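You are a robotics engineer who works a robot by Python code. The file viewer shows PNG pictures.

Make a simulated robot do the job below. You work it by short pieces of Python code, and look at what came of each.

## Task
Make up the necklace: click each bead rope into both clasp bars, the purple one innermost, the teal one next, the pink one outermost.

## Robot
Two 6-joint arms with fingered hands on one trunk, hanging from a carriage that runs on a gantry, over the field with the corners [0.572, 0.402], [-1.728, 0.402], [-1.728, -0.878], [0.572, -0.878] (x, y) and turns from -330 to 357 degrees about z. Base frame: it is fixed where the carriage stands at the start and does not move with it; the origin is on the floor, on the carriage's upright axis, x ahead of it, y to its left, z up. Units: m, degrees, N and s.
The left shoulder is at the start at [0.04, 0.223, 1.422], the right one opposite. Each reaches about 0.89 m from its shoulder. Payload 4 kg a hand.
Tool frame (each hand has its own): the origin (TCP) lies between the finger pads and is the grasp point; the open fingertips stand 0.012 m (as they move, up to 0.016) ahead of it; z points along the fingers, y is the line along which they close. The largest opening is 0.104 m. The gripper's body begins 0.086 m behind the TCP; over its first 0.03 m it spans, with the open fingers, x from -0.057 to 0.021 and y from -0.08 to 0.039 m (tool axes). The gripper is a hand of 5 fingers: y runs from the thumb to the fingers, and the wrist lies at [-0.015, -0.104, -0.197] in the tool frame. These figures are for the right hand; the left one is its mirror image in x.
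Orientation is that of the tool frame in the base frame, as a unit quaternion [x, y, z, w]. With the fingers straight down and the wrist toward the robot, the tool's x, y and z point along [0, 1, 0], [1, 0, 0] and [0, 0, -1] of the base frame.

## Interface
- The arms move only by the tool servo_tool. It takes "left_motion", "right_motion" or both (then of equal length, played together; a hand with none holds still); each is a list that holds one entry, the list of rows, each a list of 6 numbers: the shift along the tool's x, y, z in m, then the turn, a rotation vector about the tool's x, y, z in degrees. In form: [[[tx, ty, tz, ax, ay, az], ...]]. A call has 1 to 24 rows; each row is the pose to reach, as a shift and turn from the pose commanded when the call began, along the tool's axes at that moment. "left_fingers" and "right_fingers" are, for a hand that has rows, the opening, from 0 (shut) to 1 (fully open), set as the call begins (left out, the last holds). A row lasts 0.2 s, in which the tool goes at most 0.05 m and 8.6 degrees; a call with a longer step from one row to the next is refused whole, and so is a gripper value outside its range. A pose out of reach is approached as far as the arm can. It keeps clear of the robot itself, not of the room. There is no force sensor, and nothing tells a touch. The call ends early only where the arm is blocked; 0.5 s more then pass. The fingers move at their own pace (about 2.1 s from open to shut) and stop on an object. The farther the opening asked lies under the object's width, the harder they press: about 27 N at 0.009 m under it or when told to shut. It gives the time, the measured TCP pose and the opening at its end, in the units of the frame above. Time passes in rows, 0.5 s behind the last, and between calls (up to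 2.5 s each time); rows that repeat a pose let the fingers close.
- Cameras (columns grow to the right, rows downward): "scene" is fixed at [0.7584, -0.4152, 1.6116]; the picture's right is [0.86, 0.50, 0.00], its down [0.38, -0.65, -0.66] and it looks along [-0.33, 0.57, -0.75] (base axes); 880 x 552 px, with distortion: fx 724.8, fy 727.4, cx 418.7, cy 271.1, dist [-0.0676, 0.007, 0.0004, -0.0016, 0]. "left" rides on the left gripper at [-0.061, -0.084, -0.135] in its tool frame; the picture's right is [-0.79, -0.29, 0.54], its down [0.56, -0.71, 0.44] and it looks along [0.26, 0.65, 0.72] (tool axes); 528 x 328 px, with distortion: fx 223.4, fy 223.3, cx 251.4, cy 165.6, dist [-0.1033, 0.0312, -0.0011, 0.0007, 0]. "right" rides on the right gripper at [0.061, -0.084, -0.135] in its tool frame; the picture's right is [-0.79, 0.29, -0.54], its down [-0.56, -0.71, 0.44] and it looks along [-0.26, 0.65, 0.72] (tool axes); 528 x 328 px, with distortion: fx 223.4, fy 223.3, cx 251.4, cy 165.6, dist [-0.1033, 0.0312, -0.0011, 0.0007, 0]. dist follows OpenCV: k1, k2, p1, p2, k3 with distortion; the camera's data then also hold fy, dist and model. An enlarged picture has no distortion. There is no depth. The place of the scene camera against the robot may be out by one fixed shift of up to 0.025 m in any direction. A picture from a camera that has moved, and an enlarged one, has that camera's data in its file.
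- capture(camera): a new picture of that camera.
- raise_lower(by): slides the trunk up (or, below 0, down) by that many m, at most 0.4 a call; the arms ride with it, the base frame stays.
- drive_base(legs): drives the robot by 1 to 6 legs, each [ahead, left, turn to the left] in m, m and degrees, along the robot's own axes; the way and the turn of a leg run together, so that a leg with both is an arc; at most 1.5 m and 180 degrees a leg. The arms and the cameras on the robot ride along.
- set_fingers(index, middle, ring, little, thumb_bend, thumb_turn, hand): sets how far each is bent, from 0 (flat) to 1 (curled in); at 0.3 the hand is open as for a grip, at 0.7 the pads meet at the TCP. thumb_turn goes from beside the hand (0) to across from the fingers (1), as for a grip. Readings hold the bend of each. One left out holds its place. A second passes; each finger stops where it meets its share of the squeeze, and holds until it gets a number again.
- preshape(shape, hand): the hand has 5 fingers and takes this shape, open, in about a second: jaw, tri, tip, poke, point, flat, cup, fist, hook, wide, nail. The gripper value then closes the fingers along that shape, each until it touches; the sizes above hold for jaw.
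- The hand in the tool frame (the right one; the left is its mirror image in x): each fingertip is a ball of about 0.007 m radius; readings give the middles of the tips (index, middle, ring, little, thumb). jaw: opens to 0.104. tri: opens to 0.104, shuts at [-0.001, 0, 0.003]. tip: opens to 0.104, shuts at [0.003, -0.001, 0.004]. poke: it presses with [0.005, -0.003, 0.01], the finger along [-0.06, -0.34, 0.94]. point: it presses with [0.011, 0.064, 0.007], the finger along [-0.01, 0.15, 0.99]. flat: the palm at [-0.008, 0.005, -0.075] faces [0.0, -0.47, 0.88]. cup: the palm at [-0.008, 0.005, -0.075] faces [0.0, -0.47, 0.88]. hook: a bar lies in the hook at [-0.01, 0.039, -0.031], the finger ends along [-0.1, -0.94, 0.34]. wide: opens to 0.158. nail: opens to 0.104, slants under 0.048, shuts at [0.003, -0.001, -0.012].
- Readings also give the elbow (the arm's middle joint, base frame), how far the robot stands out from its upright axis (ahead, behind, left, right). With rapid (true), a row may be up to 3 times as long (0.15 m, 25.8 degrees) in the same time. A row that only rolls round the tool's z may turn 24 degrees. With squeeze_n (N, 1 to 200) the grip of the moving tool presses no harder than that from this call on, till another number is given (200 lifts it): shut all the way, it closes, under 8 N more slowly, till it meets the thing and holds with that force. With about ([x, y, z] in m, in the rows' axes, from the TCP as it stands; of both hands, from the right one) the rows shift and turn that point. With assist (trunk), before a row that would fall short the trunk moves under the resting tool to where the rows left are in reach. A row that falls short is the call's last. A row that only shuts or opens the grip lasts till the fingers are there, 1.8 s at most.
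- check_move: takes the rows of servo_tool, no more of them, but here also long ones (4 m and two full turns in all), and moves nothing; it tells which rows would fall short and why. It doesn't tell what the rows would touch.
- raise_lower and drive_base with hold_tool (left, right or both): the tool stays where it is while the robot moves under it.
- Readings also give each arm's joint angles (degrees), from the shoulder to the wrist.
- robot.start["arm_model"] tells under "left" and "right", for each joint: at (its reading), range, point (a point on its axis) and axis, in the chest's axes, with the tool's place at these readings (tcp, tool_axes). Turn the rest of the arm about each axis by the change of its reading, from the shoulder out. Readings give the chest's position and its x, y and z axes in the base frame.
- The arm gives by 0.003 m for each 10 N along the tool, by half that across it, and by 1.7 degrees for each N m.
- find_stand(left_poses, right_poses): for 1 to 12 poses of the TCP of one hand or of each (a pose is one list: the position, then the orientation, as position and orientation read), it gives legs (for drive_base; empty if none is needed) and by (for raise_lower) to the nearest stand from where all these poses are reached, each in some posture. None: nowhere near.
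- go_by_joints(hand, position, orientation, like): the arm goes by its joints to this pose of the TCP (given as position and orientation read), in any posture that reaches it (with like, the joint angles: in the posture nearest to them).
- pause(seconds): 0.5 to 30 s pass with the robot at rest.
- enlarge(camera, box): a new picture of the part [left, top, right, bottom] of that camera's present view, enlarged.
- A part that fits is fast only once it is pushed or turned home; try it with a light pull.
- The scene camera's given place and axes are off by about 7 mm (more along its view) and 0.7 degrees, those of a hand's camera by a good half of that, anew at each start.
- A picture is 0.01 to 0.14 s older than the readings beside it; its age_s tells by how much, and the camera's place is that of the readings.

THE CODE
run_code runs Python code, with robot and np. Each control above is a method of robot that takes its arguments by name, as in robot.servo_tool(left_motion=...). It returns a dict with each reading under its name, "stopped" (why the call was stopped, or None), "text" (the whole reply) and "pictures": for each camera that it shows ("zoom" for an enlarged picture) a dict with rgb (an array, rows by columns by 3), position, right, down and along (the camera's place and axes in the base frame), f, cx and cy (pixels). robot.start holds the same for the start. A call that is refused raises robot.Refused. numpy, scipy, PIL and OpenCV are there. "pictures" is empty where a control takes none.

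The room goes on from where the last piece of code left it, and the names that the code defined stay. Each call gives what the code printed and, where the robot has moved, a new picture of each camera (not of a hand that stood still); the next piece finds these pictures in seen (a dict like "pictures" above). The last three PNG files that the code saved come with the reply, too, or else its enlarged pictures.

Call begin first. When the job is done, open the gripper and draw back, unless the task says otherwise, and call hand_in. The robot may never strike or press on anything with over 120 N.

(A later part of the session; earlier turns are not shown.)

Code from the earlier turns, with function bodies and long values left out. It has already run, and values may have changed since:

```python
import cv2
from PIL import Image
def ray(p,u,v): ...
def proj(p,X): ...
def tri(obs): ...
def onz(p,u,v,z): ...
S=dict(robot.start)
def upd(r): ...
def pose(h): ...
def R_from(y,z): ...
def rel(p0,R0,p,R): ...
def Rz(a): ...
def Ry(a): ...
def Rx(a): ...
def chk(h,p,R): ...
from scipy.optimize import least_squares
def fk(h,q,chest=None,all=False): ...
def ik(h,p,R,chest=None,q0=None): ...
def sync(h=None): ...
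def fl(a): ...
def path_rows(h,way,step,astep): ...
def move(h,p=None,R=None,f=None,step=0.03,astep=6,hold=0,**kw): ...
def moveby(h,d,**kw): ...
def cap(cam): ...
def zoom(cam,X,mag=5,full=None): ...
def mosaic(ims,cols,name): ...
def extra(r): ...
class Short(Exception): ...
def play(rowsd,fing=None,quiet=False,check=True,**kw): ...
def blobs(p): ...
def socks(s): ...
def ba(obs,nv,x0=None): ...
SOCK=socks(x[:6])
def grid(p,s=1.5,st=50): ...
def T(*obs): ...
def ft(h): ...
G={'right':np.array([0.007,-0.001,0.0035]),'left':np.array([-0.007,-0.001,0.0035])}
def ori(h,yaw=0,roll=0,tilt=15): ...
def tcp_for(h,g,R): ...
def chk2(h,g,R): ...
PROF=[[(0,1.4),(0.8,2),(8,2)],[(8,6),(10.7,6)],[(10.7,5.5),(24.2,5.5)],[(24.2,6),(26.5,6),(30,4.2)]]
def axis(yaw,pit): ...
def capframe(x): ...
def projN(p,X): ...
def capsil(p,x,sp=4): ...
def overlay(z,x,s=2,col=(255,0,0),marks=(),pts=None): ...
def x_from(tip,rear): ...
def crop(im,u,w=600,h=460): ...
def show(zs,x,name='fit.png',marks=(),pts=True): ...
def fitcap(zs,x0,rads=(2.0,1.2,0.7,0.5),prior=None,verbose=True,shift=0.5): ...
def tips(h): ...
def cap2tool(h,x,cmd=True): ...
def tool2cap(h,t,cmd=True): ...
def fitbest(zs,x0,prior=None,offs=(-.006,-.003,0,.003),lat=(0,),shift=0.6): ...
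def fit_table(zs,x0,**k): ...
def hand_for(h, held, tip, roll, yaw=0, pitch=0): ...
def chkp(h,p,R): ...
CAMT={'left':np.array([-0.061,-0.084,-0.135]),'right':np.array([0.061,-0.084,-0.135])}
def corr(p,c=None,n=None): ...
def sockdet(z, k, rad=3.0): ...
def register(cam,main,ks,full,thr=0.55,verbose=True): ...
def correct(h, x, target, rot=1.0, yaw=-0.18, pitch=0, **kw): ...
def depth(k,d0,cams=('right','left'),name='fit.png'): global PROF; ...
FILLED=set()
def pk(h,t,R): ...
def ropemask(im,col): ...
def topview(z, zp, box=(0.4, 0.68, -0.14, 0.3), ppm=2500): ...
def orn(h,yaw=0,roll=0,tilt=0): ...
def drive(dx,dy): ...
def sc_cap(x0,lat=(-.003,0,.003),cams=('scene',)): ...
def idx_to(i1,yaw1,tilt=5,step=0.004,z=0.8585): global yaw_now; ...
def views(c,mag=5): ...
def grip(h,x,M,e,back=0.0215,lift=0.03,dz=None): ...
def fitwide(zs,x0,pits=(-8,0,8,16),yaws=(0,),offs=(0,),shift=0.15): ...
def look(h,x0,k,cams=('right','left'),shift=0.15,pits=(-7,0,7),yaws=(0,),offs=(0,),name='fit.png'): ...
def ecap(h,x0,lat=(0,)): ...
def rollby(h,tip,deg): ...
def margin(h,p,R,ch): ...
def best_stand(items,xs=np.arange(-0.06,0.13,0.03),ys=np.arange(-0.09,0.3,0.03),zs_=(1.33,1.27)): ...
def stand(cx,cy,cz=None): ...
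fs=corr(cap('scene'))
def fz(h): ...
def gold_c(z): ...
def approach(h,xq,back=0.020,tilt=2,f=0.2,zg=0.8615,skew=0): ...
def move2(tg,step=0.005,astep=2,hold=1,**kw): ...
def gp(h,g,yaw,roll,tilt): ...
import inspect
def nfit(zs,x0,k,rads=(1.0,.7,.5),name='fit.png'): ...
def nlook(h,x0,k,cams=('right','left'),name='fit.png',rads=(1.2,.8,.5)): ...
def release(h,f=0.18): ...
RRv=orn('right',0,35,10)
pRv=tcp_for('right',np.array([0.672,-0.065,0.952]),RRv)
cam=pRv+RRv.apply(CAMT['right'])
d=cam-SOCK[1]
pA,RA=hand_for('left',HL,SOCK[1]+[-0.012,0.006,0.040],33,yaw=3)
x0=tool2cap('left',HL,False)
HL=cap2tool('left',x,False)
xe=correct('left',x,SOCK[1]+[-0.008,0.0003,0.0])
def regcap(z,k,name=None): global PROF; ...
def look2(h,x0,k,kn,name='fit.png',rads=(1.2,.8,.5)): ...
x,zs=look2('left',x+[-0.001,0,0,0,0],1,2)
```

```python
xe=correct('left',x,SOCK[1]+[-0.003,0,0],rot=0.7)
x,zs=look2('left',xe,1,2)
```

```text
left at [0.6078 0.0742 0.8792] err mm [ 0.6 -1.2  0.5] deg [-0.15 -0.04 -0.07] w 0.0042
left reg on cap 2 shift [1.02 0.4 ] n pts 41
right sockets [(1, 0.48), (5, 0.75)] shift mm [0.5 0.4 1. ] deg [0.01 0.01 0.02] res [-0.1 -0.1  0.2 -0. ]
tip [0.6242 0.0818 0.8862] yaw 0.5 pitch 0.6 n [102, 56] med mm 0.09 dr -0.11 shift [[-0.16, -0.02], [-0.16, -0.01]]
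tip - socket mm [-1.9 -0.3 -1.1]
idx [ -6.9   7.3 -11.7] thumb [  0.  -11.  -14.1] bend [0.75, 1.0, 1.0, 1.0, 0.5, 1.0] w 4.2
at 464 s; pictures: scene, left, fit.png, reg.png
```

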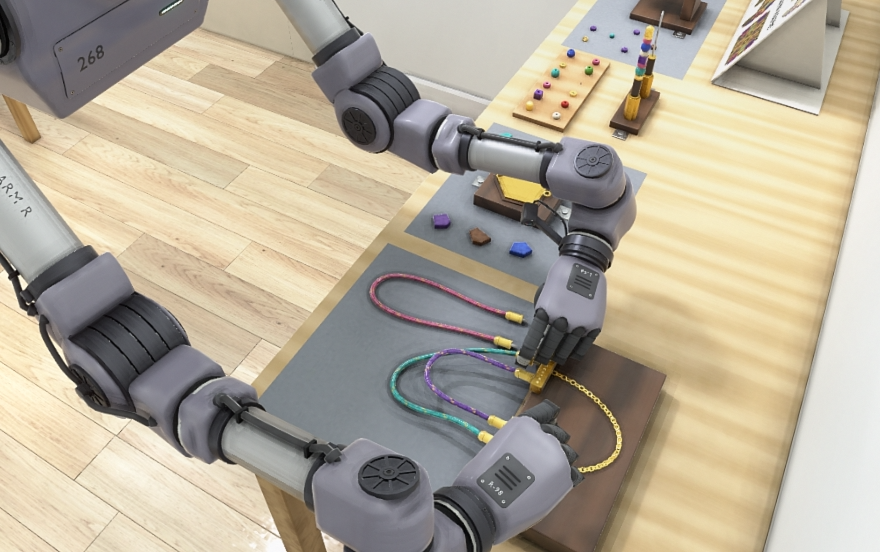

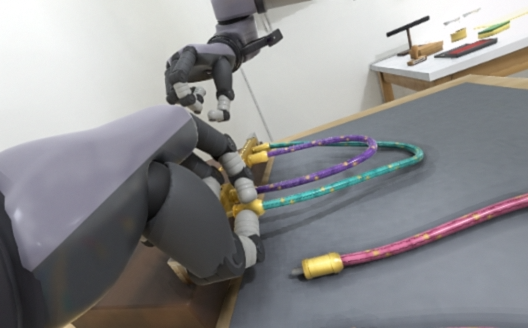

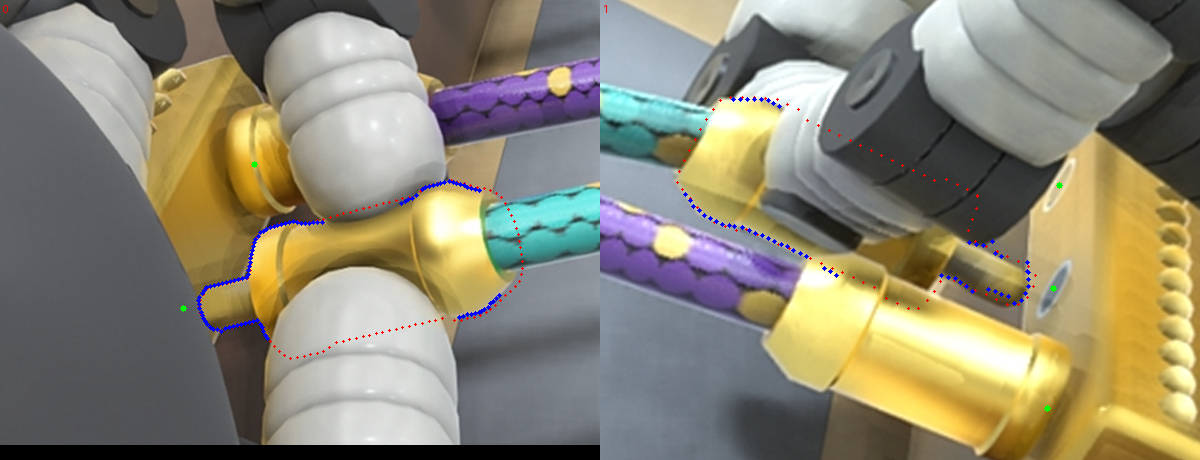

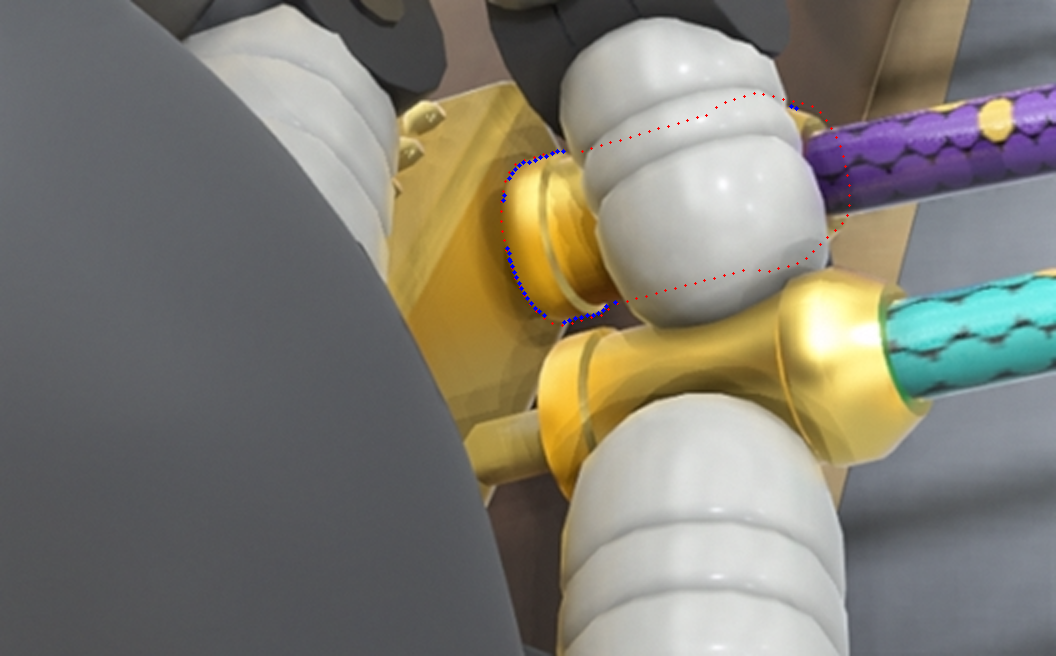

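```python
moveby('left',[-0.0005,0.0002,0.001],step=0.001,hold=1)
x,zs=look2('left',x+[-0.0008,0.0002,0.001,0,0],1,2)
```

```text
left at [0.6085 0.075  0.8796] err mm [ 1.8 -0.6 -0.1] deg [-0.14 -0.01  0.04] w 0.0042
left reg on cap 2 shift [ 1.   -1.07] n pts 45
right sockets [(1, 0.46), (5, 0.75)] shift mm [0.5 0.5 1. ] deg [0.01 0.01 0.02] res [-0.1 -0.1  0.2 -0. ]
tip [0.6237 0.0823 0.8868] yaw -0.8 pitch 0.3 n [92, 62] med mm 0.07 dr -0.06 shift [[-0.12, -0.02], [-0.12, 0.0]]
tip - socket mm [-2.4  0.1 -0.4]
idx [ -6.9   7.3 -11.7] thumb [  0.  -11.  -14.1] bend [0.75, 1.0, 1.0, 1.0, 0.5, 1.0] w 4.2
at 465 s; pictures: scene, fit.png, reg.png
```

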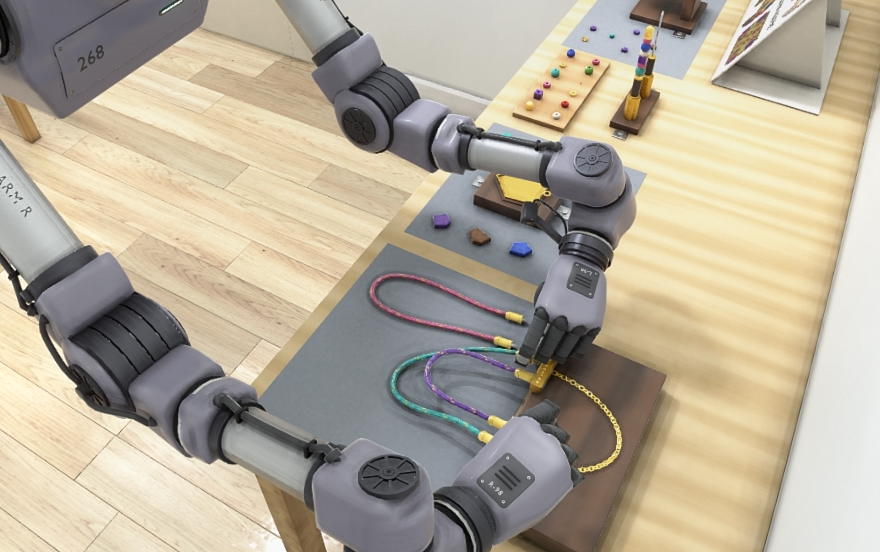

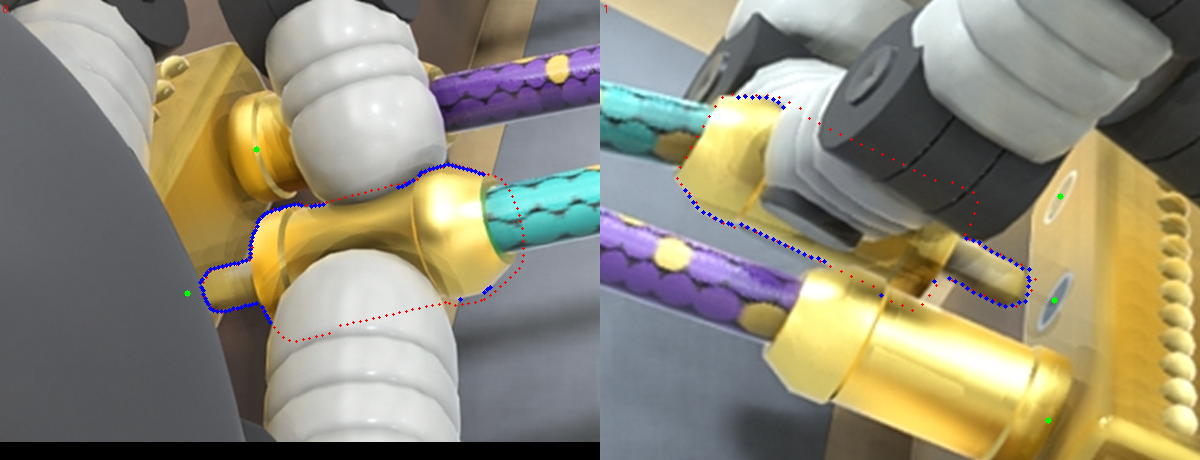

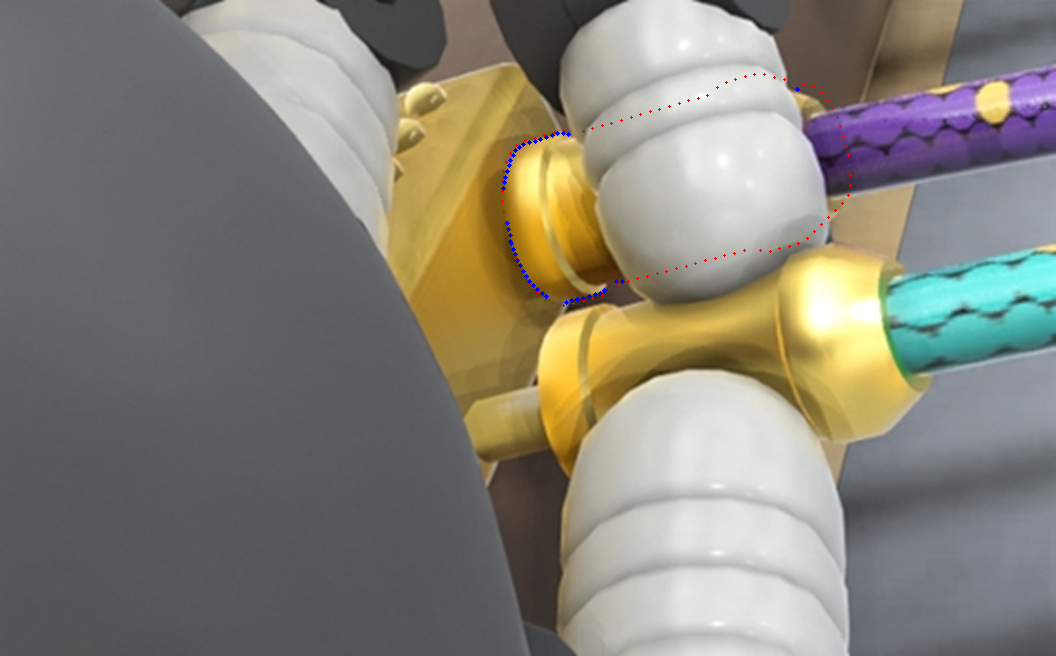

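```python
def peek(h,k,name):
    o='left' if h=='right' else 'right'
    zs=[zoom(c,SOCK[k]+[-0.008,0,0.002],6,corr(cap(c))) for c in (h,o)]
    mosaic([cv2.resize(z['rgb'],None,fx=1.5,fy=1.5,interpolation=cv2.INTER_CUBIC) for z in zs],2,name);print(ft(h))
moveby('left',[0.006,0,0.0002],step=0.0012,hold=1)
peek('left',1,'a.png')
```

```text
left at [0.6121 0.0748 0.8796] err mm [-0.6 -0.8 -0.3] deg [-0.14 -0.01  0.04] w 0.0047
idx [ -6.9   7.3 -11.7] thumb [ -1.4 -10.6 -14.3] bend [0.75, 1.0, 1.0, 1.0, 0.5, 1.0] w 4.7
at 466 s; pictures: scene, left, a.png
```

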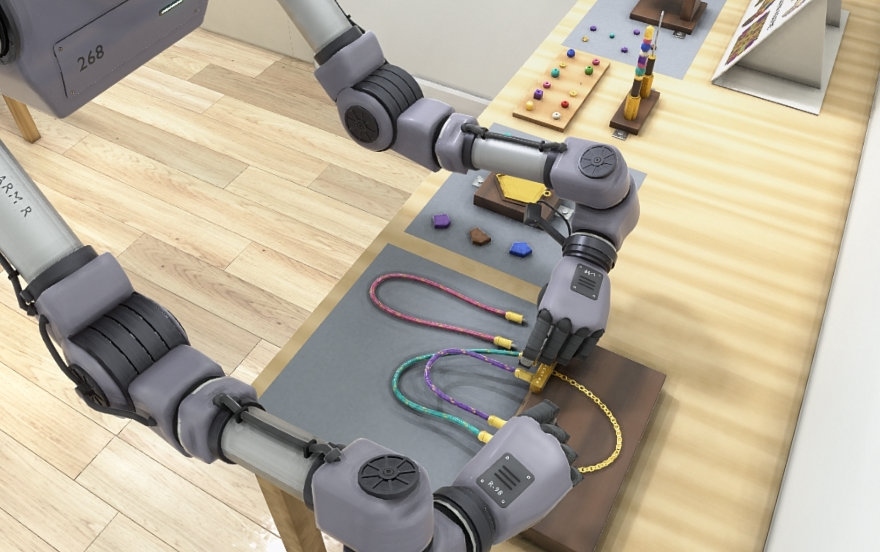

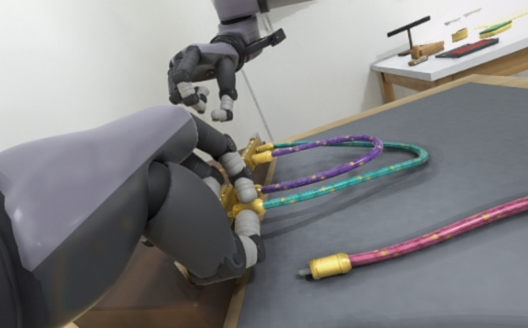

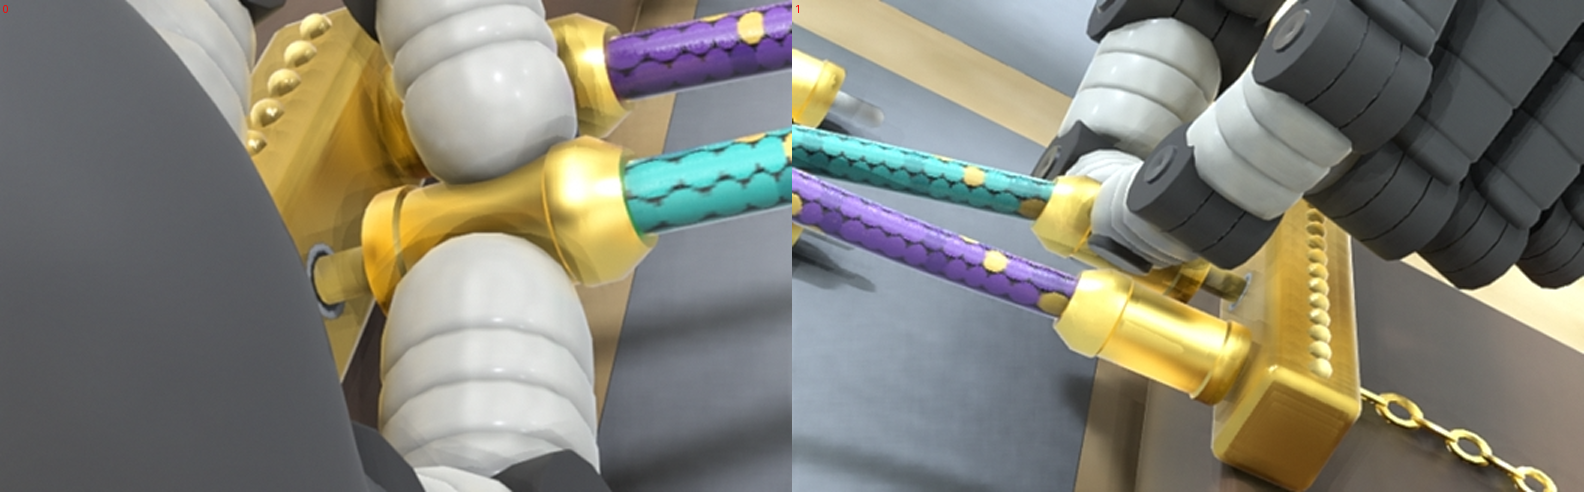

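```python
moveby('left',[0.004,0,0],step=0.001,hold=1);peek('left',1,'a.png')
moveby('left',[0.003,0,0],step=0.001,hold=1);peek('left',1,'b.png')
moveby('left',[0.0025,0,0],step=0.001,hold=1);peek('left',1,'c.png')
```

```text
left at [0.6133 0.0753 0.8798] err mm [-3.4 -0.3 -0.1] deg [-0.29  0.13 -0.23] w 0.0046
idx [ -6.9   7.3 -11.7] thumb [ -0.5 -11.6 -13.8] bend [0.75, 1.0, 1.0, 1.0, 0.5, 1.0] w 4.6
left at [0.6189 0.0764 0.8791] err mm [-0.8  0.8 -0.8] deg [-0.27  0.05 -0.09] w 0.0046
idx [ -6.9   7.3 -11.7] thumb [ -0.1 -10.6 -14.6] bend [0.75, 1.0, 1.0, 1.0, 0.5, 1.0] w 4.6
left at [0.6186 0.075  0.8795] err mm [-3.6 -0.6 -0.4] deg [-0.18  0.14 -0.24] w 0.0047
idx [ -6.9   7.3 -11.7] thumb [ -0.1 -10.6 -14.6] bend [0.75, 1.0, 1.0, 1.0, 0.5, 1.0] w 4.7
at 469 s; pictures: scene, left, a.png, b.png, c.png
```

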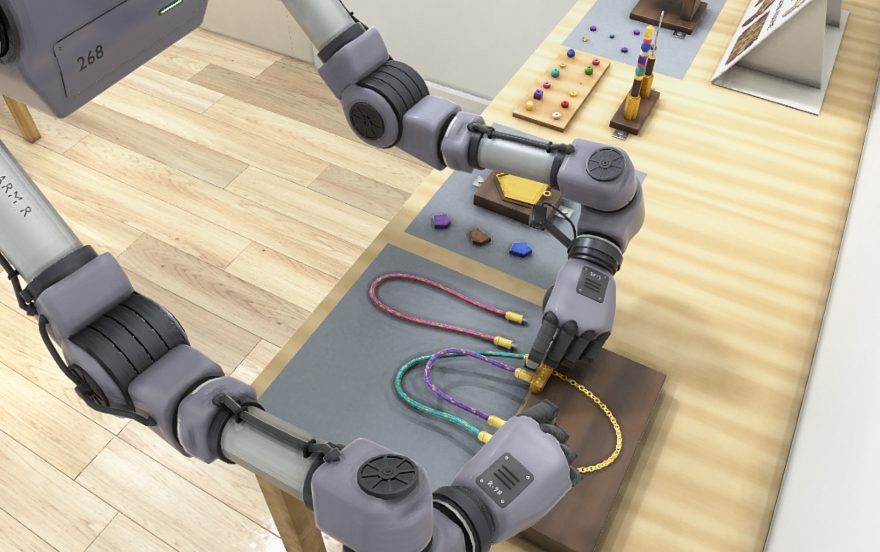

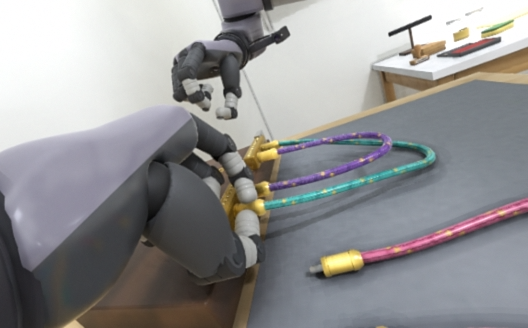

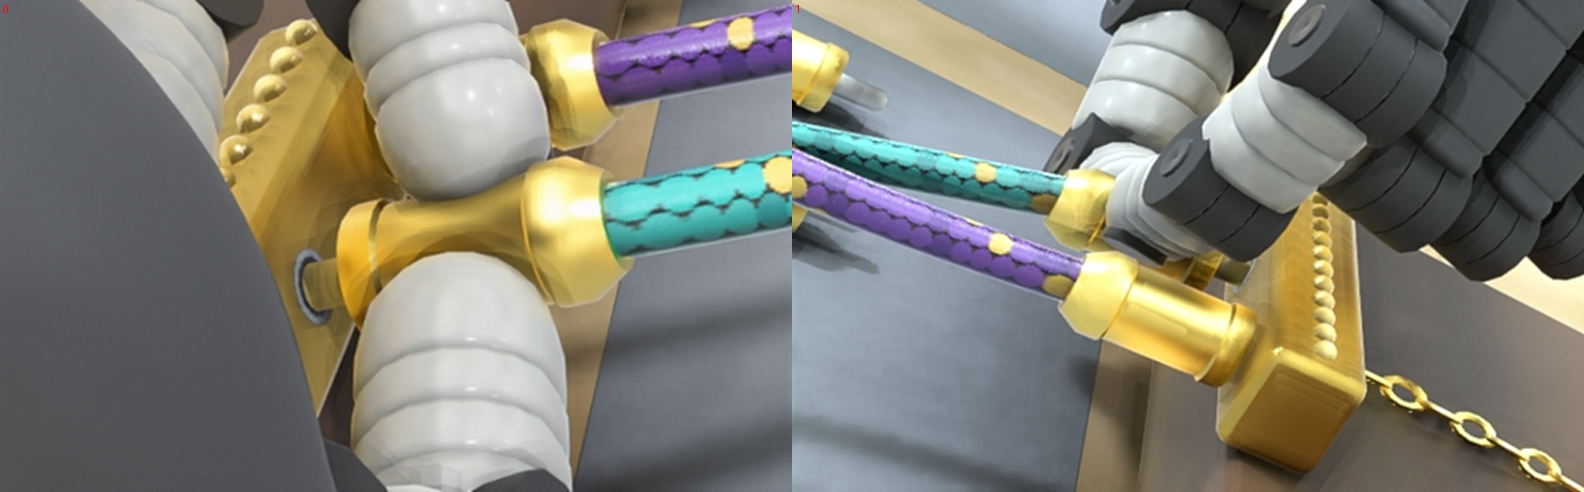

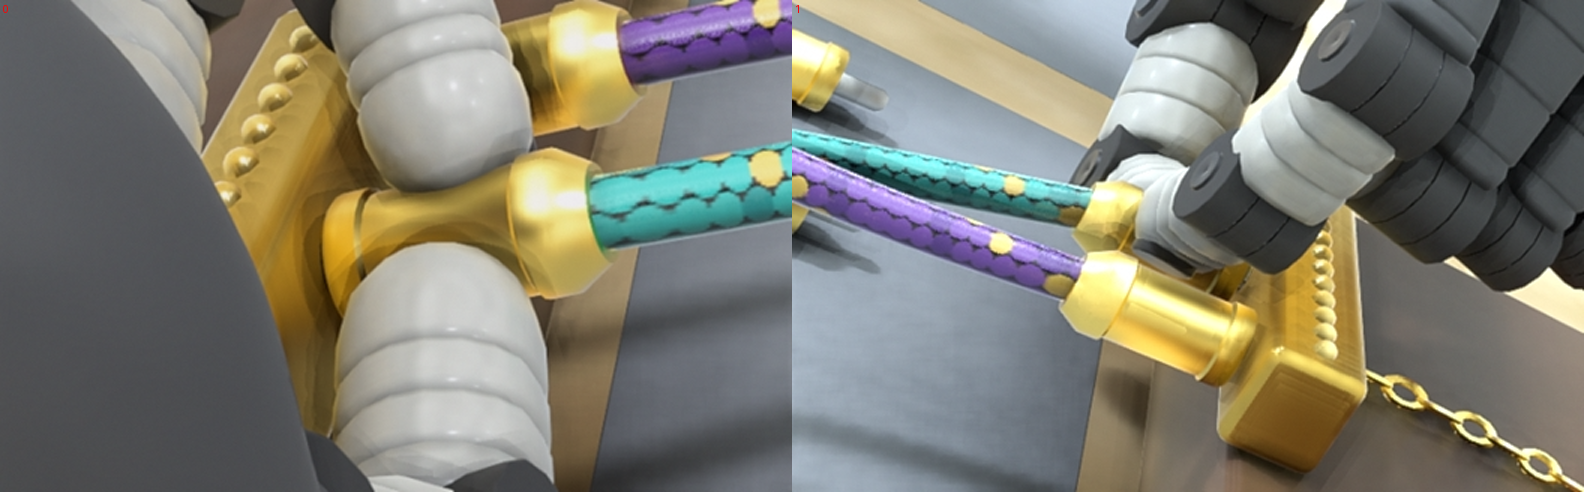

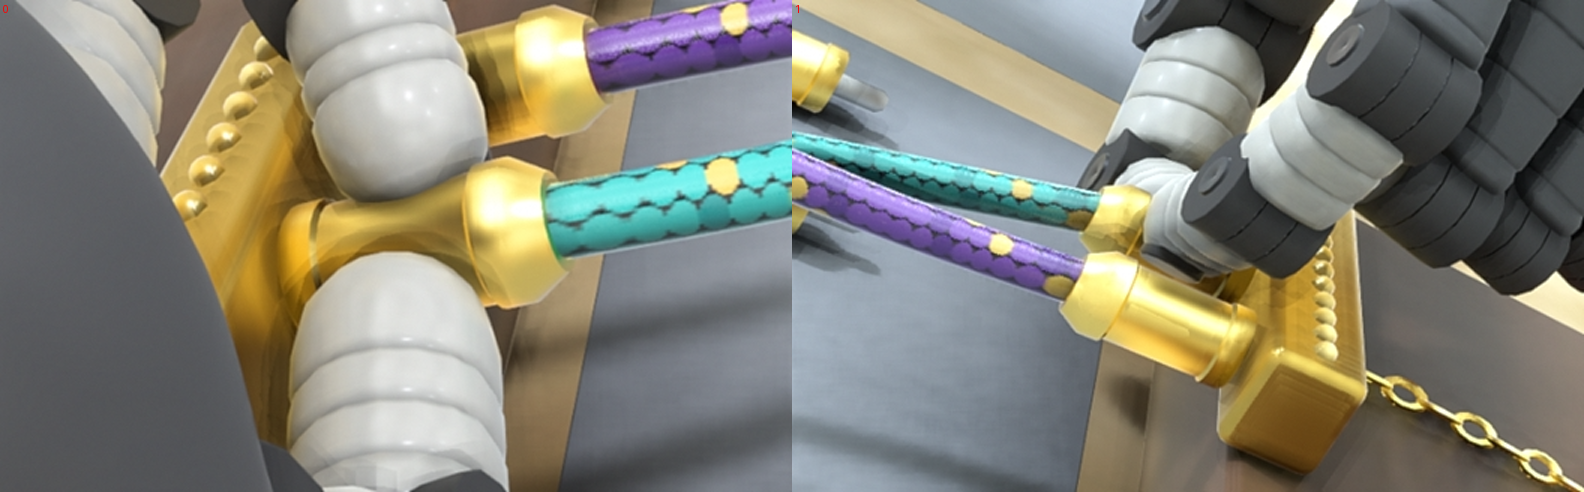

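```python
moveby('left',[0.0015,0,0],step=0.001,hold=1);peek('left',1,'a.png')
moveby('left',[-0.0035,0,0],step=0.001,hold=0)
move('left',f=0,squeeze_n=5,hold=2)
moveby('left',[-0.005,0,0],step=0.001,hold=1);peek('left',1,'b.png')
```

```text
left at [0.6191 0.075  0.8793] err mm [-4.6 -0.6 -0.6] deg [-0.18  0.14 -0.24] w 0.0047
idx [ -6.9   7.3 -11.7] thumb [  0.3 -10.6 -14.1] bend [0.75, 1.0, 1.0, 1.0, 0.5, 1.0] w 4.7
left at [0.6188 0.0751 0.8799] err mm [-1.4 -0.5  0. ] deg [-0.04  0.11 -0.  ] w 0.0047
left at [0.6187 0.0758 0.8797] err mm [-1.5  0.2 -0.2] deg [-0.05  0.22 -0.03] w 0.006
left at [0.6179 0.076  0.8807] err mm [2.7 0.4 0.8] deg [-0.25 -0.06 -0.06] w 0.0049
idx [ -7.3   8.  -12. ] thumb [  0.3 -12.  -13. ] bend [0.75, 1.0, 1.0, 1.0, 0.5, 1.0] w 4.9
at 473 s; pictures: scene, a.png, b.png
```

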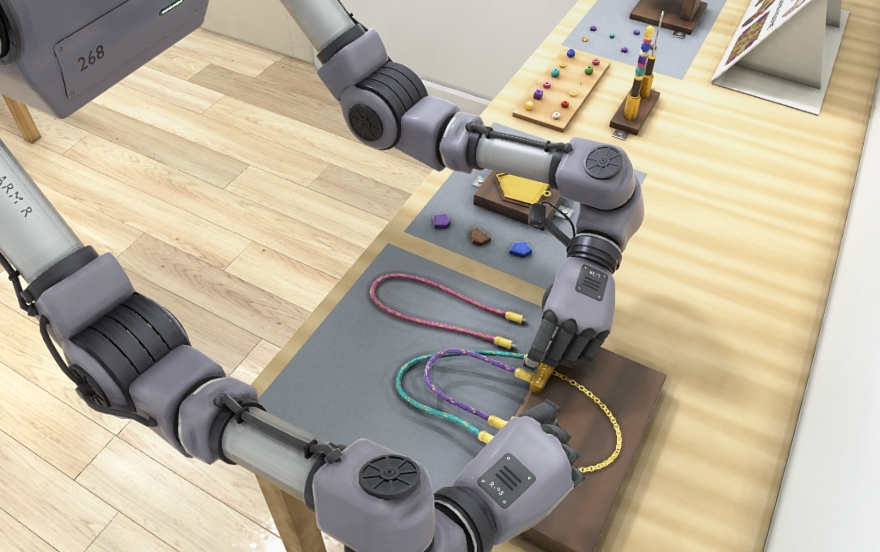

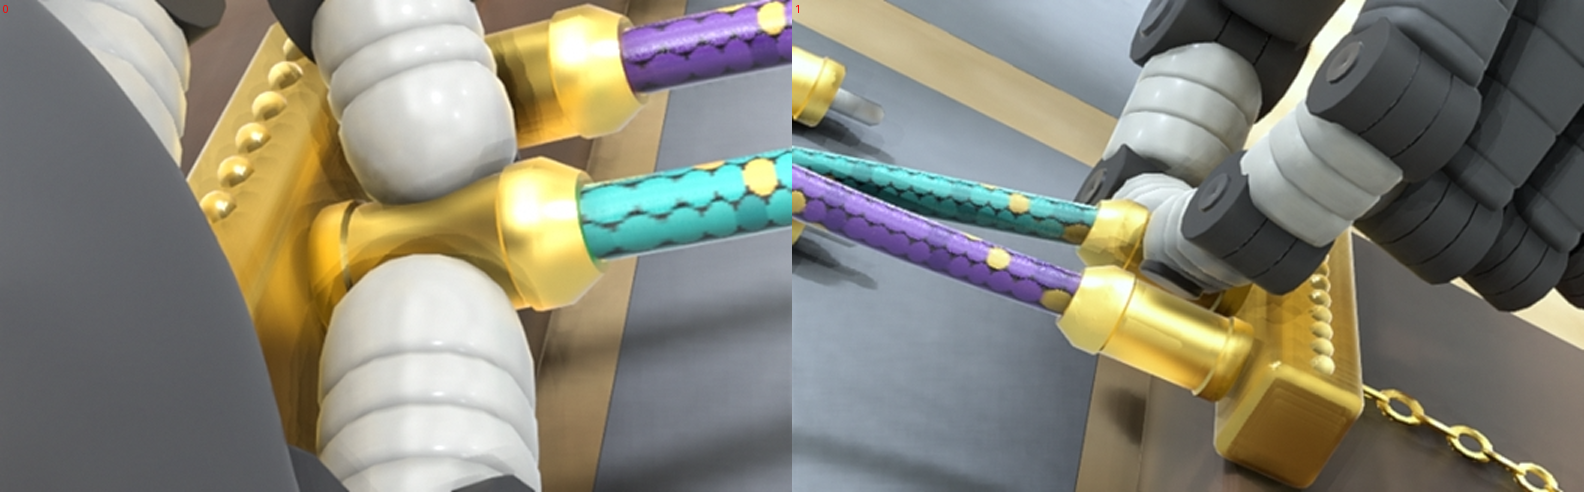

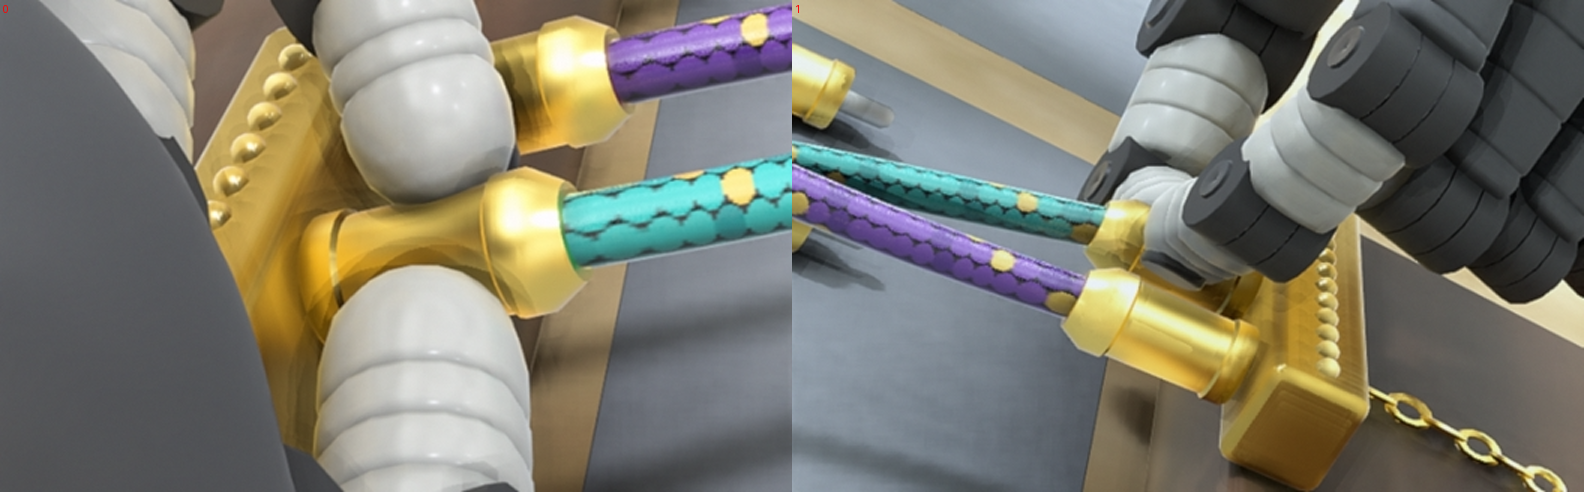

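```python
FILLED.add(1)
moveby('left',[0.001,0,0],quiet=True)
release('left')
peek('left',1,'a.png')
moveby('left',[0,0.02,0.06],step=0.01,quiet=True)
s=cap('scene');z=zoom('scene',np.array([0.5,0.08,0.86]),2.5,corr(s))
Image.fromarray(topview(z,0.8557,box=(0.34,0.68,-0.12,0.32),ppm=2500)).save('top.png')
Image.fromarray(z['rgb']).save('z.png')
```

```text
left at [0.618  0.0755 0.8809] err mm [ 0.5 -1.5  0.7] deg [-0.25 -0.06 -0.06] w 0.0186
idx [ -6.6  15.  -11.2] thumb [ -0.9 -17.8 -12.7] bend [0.72, 0.93, 0.95, 0.96, 0.5, 1.0] w 18.6
left at [0.6155 0.086  0.8919] err mm [-0.5  1.   0.3] deg [-0.28  0.02 -0.2 ] w 0.0186
idx [ -6.6  15.  -11.2] thumb [ -0.9 -17.8 -12.7] bend [0.72, 0.93, 0.95, 0.96, 0.5, 1.0] w 18.6
idx [ -6.6  15.  -11.2] thumb [ -0.9 -17.8 -12.7] bend [0.72, 0.93, 0.95, 0.96, 0.5, 1.0] w 18.6
at 480 s; pictures: scene, left, a.png, top.png, z.png
```

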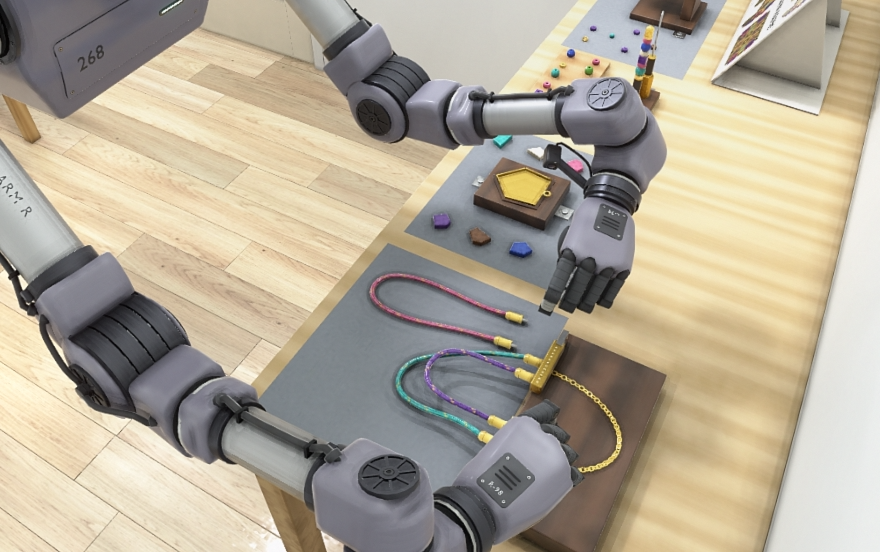

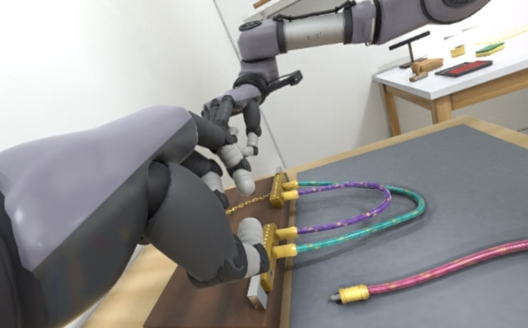

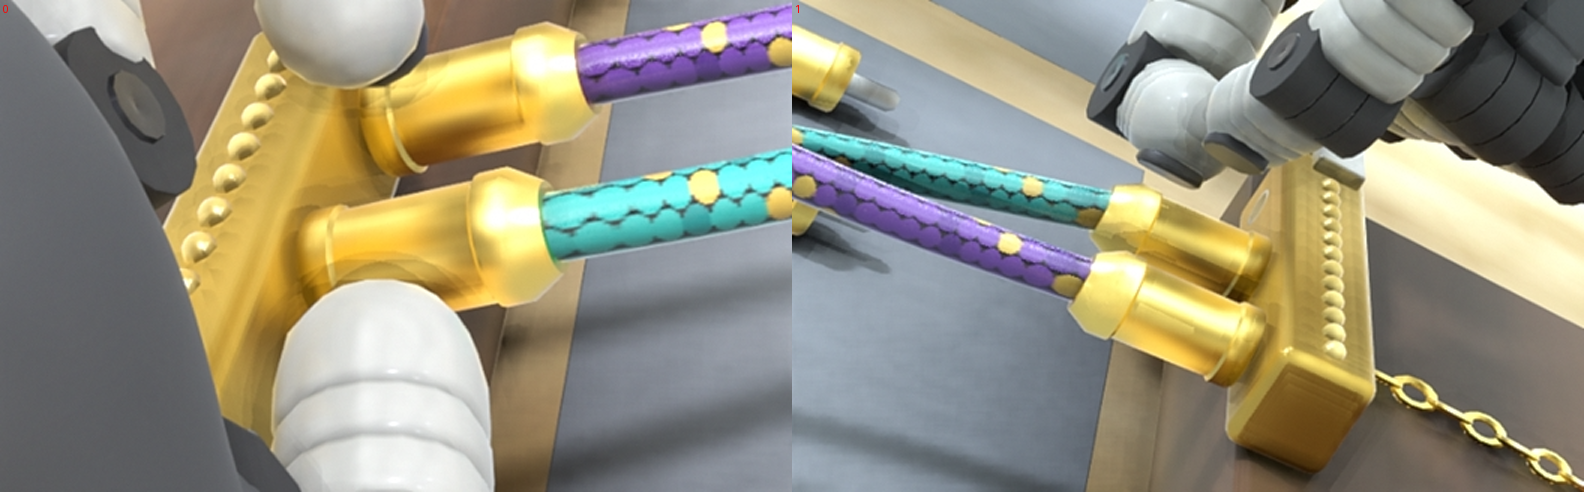

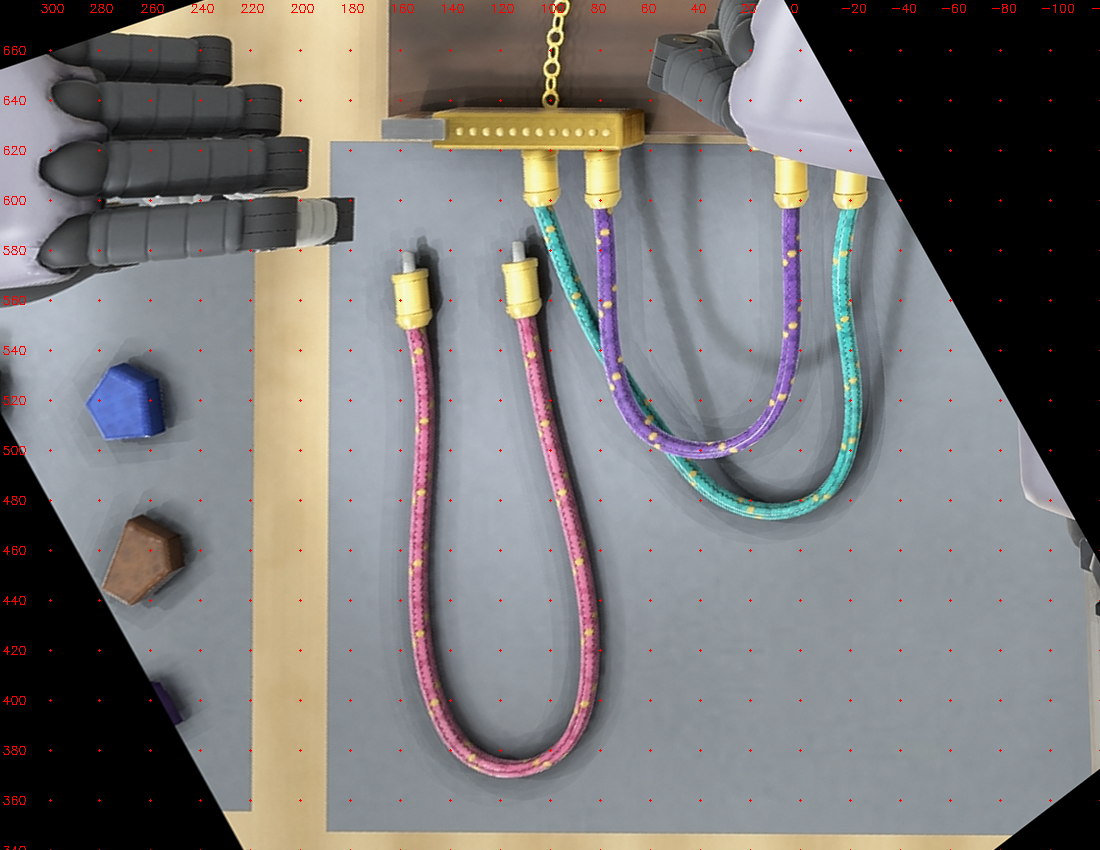

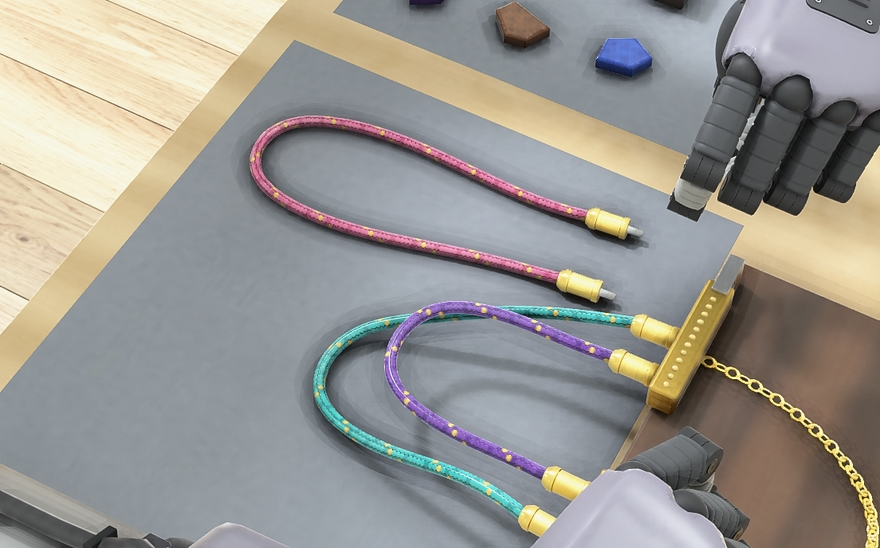

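```python
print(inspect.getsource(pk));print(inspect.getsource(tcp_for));print(G)
xPL,zs=sc_cap(np.array([0.579,0.157,0.8557,np.radians(4),0]));show(zs,xPL,'a.png')
xPR,zs=sc_cap(np.array([0.583,0.113,0.8557,np.radians(4),0]));show(zs,xPR,'b.png')
import linecache
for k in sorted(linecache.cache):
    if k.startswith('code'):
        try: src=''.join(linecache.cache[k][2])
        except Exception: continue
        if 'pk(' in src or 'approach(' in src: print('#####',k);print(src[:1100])
```

```text
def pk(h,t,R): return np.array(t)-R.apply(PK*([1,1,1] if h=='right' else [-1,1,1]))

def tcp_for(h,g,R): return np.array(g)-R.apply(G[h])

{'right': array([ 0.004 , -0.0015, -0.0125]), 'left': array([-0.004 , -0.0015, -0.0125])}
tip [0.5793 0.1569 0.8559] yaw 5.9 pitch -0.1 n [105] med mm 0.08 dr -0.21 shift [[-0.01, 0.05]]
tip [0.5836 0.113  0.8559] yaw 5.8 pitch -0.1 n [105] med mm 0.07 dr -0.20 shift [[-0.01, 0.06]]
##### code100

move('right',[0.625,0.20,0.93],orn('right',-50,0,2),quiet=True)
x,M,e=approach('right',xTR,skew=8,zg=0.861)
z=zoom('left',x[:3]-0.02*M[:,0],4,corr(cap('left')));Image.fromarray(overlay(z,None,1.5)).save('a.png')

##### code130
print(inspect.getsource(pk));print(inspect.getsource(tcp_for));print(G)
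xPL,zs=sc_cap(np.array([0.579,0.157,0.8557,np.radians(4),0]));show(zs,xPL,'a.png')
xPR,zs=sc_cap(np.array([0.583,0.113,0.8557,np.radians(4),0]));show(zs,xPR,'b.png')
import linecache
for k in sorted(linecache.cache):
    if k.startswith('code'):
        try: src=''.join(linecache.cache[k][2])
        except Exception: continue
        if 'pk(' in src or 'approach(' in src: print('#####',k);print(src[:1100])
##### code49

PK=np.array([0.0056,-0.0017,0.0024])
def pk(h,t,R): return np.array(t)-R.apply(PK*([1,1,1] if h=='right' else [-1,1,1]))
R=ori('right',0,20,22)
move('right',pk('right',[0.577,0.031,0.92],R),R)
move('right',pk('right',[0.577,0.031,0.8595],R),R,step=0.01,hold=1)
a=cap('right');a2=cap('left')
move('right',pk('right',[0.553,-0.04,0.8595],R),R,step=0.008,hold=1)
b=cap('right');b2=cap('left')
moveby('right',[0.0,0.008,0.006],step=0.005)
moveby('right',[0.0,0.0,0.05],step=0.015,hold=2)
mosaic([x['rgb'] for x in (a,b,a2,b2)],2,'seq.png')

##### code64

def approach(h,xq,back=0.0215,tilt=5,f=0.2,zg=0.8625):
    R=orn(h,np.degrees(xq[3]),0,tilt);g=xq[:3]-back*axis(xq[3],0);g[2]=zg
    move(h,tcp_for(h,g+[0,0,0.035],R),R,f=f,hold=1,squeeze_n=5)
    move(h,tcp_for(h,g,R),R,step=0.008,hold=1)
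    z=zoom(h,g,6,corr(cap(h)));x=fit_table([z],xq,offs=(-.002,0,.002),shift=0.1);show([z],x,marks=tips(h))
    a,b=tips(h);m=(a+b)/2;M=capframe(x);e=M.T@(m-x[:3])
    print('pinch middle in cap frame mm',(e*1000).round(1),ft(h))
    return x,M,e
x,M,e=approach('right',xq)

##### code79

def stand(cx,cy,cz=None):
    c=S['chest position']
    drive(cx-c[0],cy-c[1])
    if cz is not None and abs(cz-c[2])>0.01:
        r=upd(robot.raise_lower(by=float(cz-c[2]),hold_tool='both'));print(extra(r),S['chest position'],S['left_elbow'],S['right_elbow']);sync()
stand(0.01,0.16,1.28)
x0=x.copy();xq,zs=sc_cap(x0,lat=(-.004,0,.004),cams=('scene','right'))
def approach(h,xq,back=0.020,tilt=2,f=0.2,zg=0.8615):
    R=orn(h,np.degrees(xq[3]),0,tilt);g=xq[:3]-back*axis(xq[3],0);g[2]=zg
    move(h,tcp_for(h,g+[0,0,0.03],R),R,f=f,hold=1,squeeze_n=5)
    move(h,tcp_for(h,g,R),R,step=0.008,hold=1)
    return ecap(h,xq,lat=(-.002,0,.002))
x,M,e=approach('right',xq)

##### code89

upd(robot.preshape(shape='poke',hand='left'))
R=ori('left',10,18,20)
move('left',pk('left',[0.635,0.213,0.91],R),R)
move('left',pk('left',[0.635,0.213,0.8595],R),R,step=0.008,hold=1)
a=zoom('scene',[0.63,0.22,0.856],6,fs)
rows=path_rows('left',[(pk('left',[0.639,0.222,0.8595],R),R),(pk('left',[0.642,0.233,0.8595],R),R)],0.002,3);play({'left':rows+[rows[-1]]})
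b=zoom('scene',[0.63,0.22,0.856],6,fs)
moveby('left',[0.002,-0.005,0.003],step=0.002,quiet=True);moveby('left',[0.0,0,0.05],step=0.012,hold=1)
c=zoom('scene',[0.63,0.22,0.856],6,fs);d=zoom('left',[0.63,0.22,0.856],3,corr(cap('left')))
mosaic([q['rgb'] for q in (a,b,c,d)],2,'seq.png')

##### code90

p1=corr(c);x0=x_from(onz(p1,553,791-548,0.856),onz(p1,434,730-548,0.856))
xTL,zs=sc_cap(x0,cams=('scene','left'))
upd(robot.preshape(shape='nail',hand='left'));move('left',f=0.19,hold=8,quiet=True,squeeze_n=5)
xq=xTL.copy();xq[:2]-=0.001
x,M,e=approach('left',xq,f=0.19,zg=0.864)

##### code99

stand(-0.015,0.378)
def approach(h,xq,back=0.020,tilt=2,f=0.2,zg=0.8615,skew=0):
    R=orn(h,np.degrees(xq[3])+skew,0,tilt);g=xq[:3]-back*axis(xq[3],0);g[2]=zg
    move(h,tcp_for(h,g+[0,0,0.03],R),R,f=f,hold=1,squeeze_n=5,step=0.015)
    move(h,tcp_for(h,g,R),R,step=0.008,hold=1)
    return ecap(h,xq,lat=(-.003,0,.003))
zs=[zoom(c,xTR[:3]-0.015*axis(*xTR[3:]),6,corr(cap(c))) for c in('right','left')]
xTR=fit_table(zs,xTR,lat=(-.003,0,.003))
at 480 s; pictures: a.png, b.png
```

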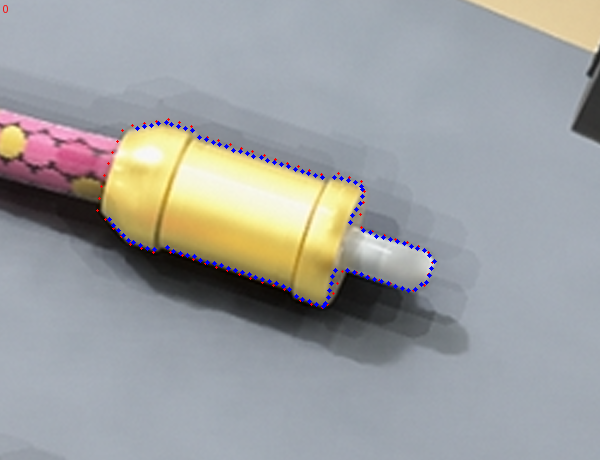

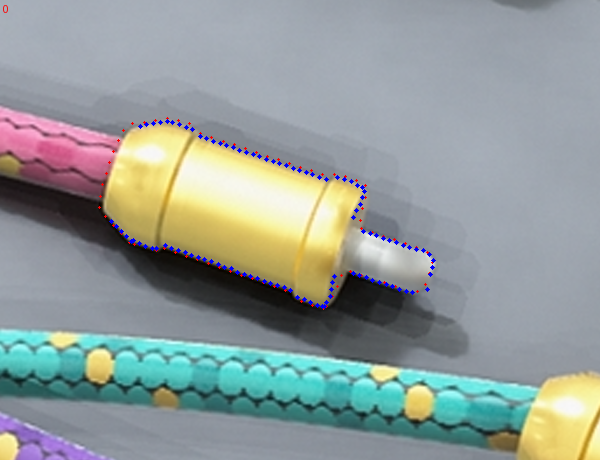

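```python
Rp=ori('left',8,18,20)
items=[('left',pk('left',[0.563,0.135,0.8595],Rp),Rp),('left',pk('left',[0.559,0.185,0.8595],Rp),Rp),('left',pk('left',[0.567,0.097,0.8595],Rp),Rp),('left',*gp('left',[0.555,0.195,0.857],16,0,2)),('left',*gp('left',[0.555,0.195,0.93],16,0,2)),('right',*gp('right',[0.58,-0.03,0.98],-10,15,10))]
print(best_stand(items,xs=np.arange(-0.12,0.04,0.03),ys=np.arange(0.0,0.25,0.03),zs_=(1.28,)))
print(S['chest position'])
```

```text
[(np.float64(10.2), np.float64(-0.09), np.float64(0.03), 1.28), (np.float64(8.5), np.float64(-0.09), np.float64(0.06), 1.28), (np.float64(8.0), np.float64(-0.06), np.float64(0.03), 1.28), (np.float64(8.0), np.float64(-0.12), np.float64(0.06), 1.28), (np.float64(8.0), np.float64(-0.12), np.float64(0.03), 1.28)]
[0.029, 0.0619, 1.28]
at 480 s; pictures: none, as the robot has not moved
```

```python
move('right',*gp('right',[0.62,-0.06,0.99],-5,25,10),step=0.015,quiet=True)
stand(-0.06,0.05)
move('right',*gp('right',[0.59,-0.05,0.98],-5,25,10),step=0.015,quiet=True)
upd(robot.preshape(shape='poke',hand='left'))
move('left',pk('left',[0.563,0.136,0.92],Rp),Rp,step=0.015,astep=4)
move('left',pk('left',[0.563,0.136,0.8595],Rp),Rp,step=0.008,hold=1)
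a=zoom('scene',[0.57,0.14,0.865],5,fs);b=zoom('right',[0.57,0.14,0.865],4,corr(cap('right')))
mosaic([a['rgb'],b['rgb']],2,'seq.png')
```

```text
[] [-0.0412, 0.0538, 1.2812] [42.9, 2.3, 0.0, 72.7, 58.8, -83.5, -60.6] [58.4, 0.6, 0.0, 36.0, 68.7, -87.4, -69.2] {'left': array([-0.6,  0.6,  0.7]), 'right': array([-0.2,  0.3,  0. ])}
left at [0.5678 0.1373 0.9234] err mm [ 0.4  1.  -1.1] deg [-0.16  0.07 -0.03] w 0.0
left at [0.5681 0.1359 0.8624] err mm [ 0.7 -0.4 -1.6] deg [-0.15  0.2  -0.06] w 0.0
at 491 s; pictures: scene, right, left, seq.png
```

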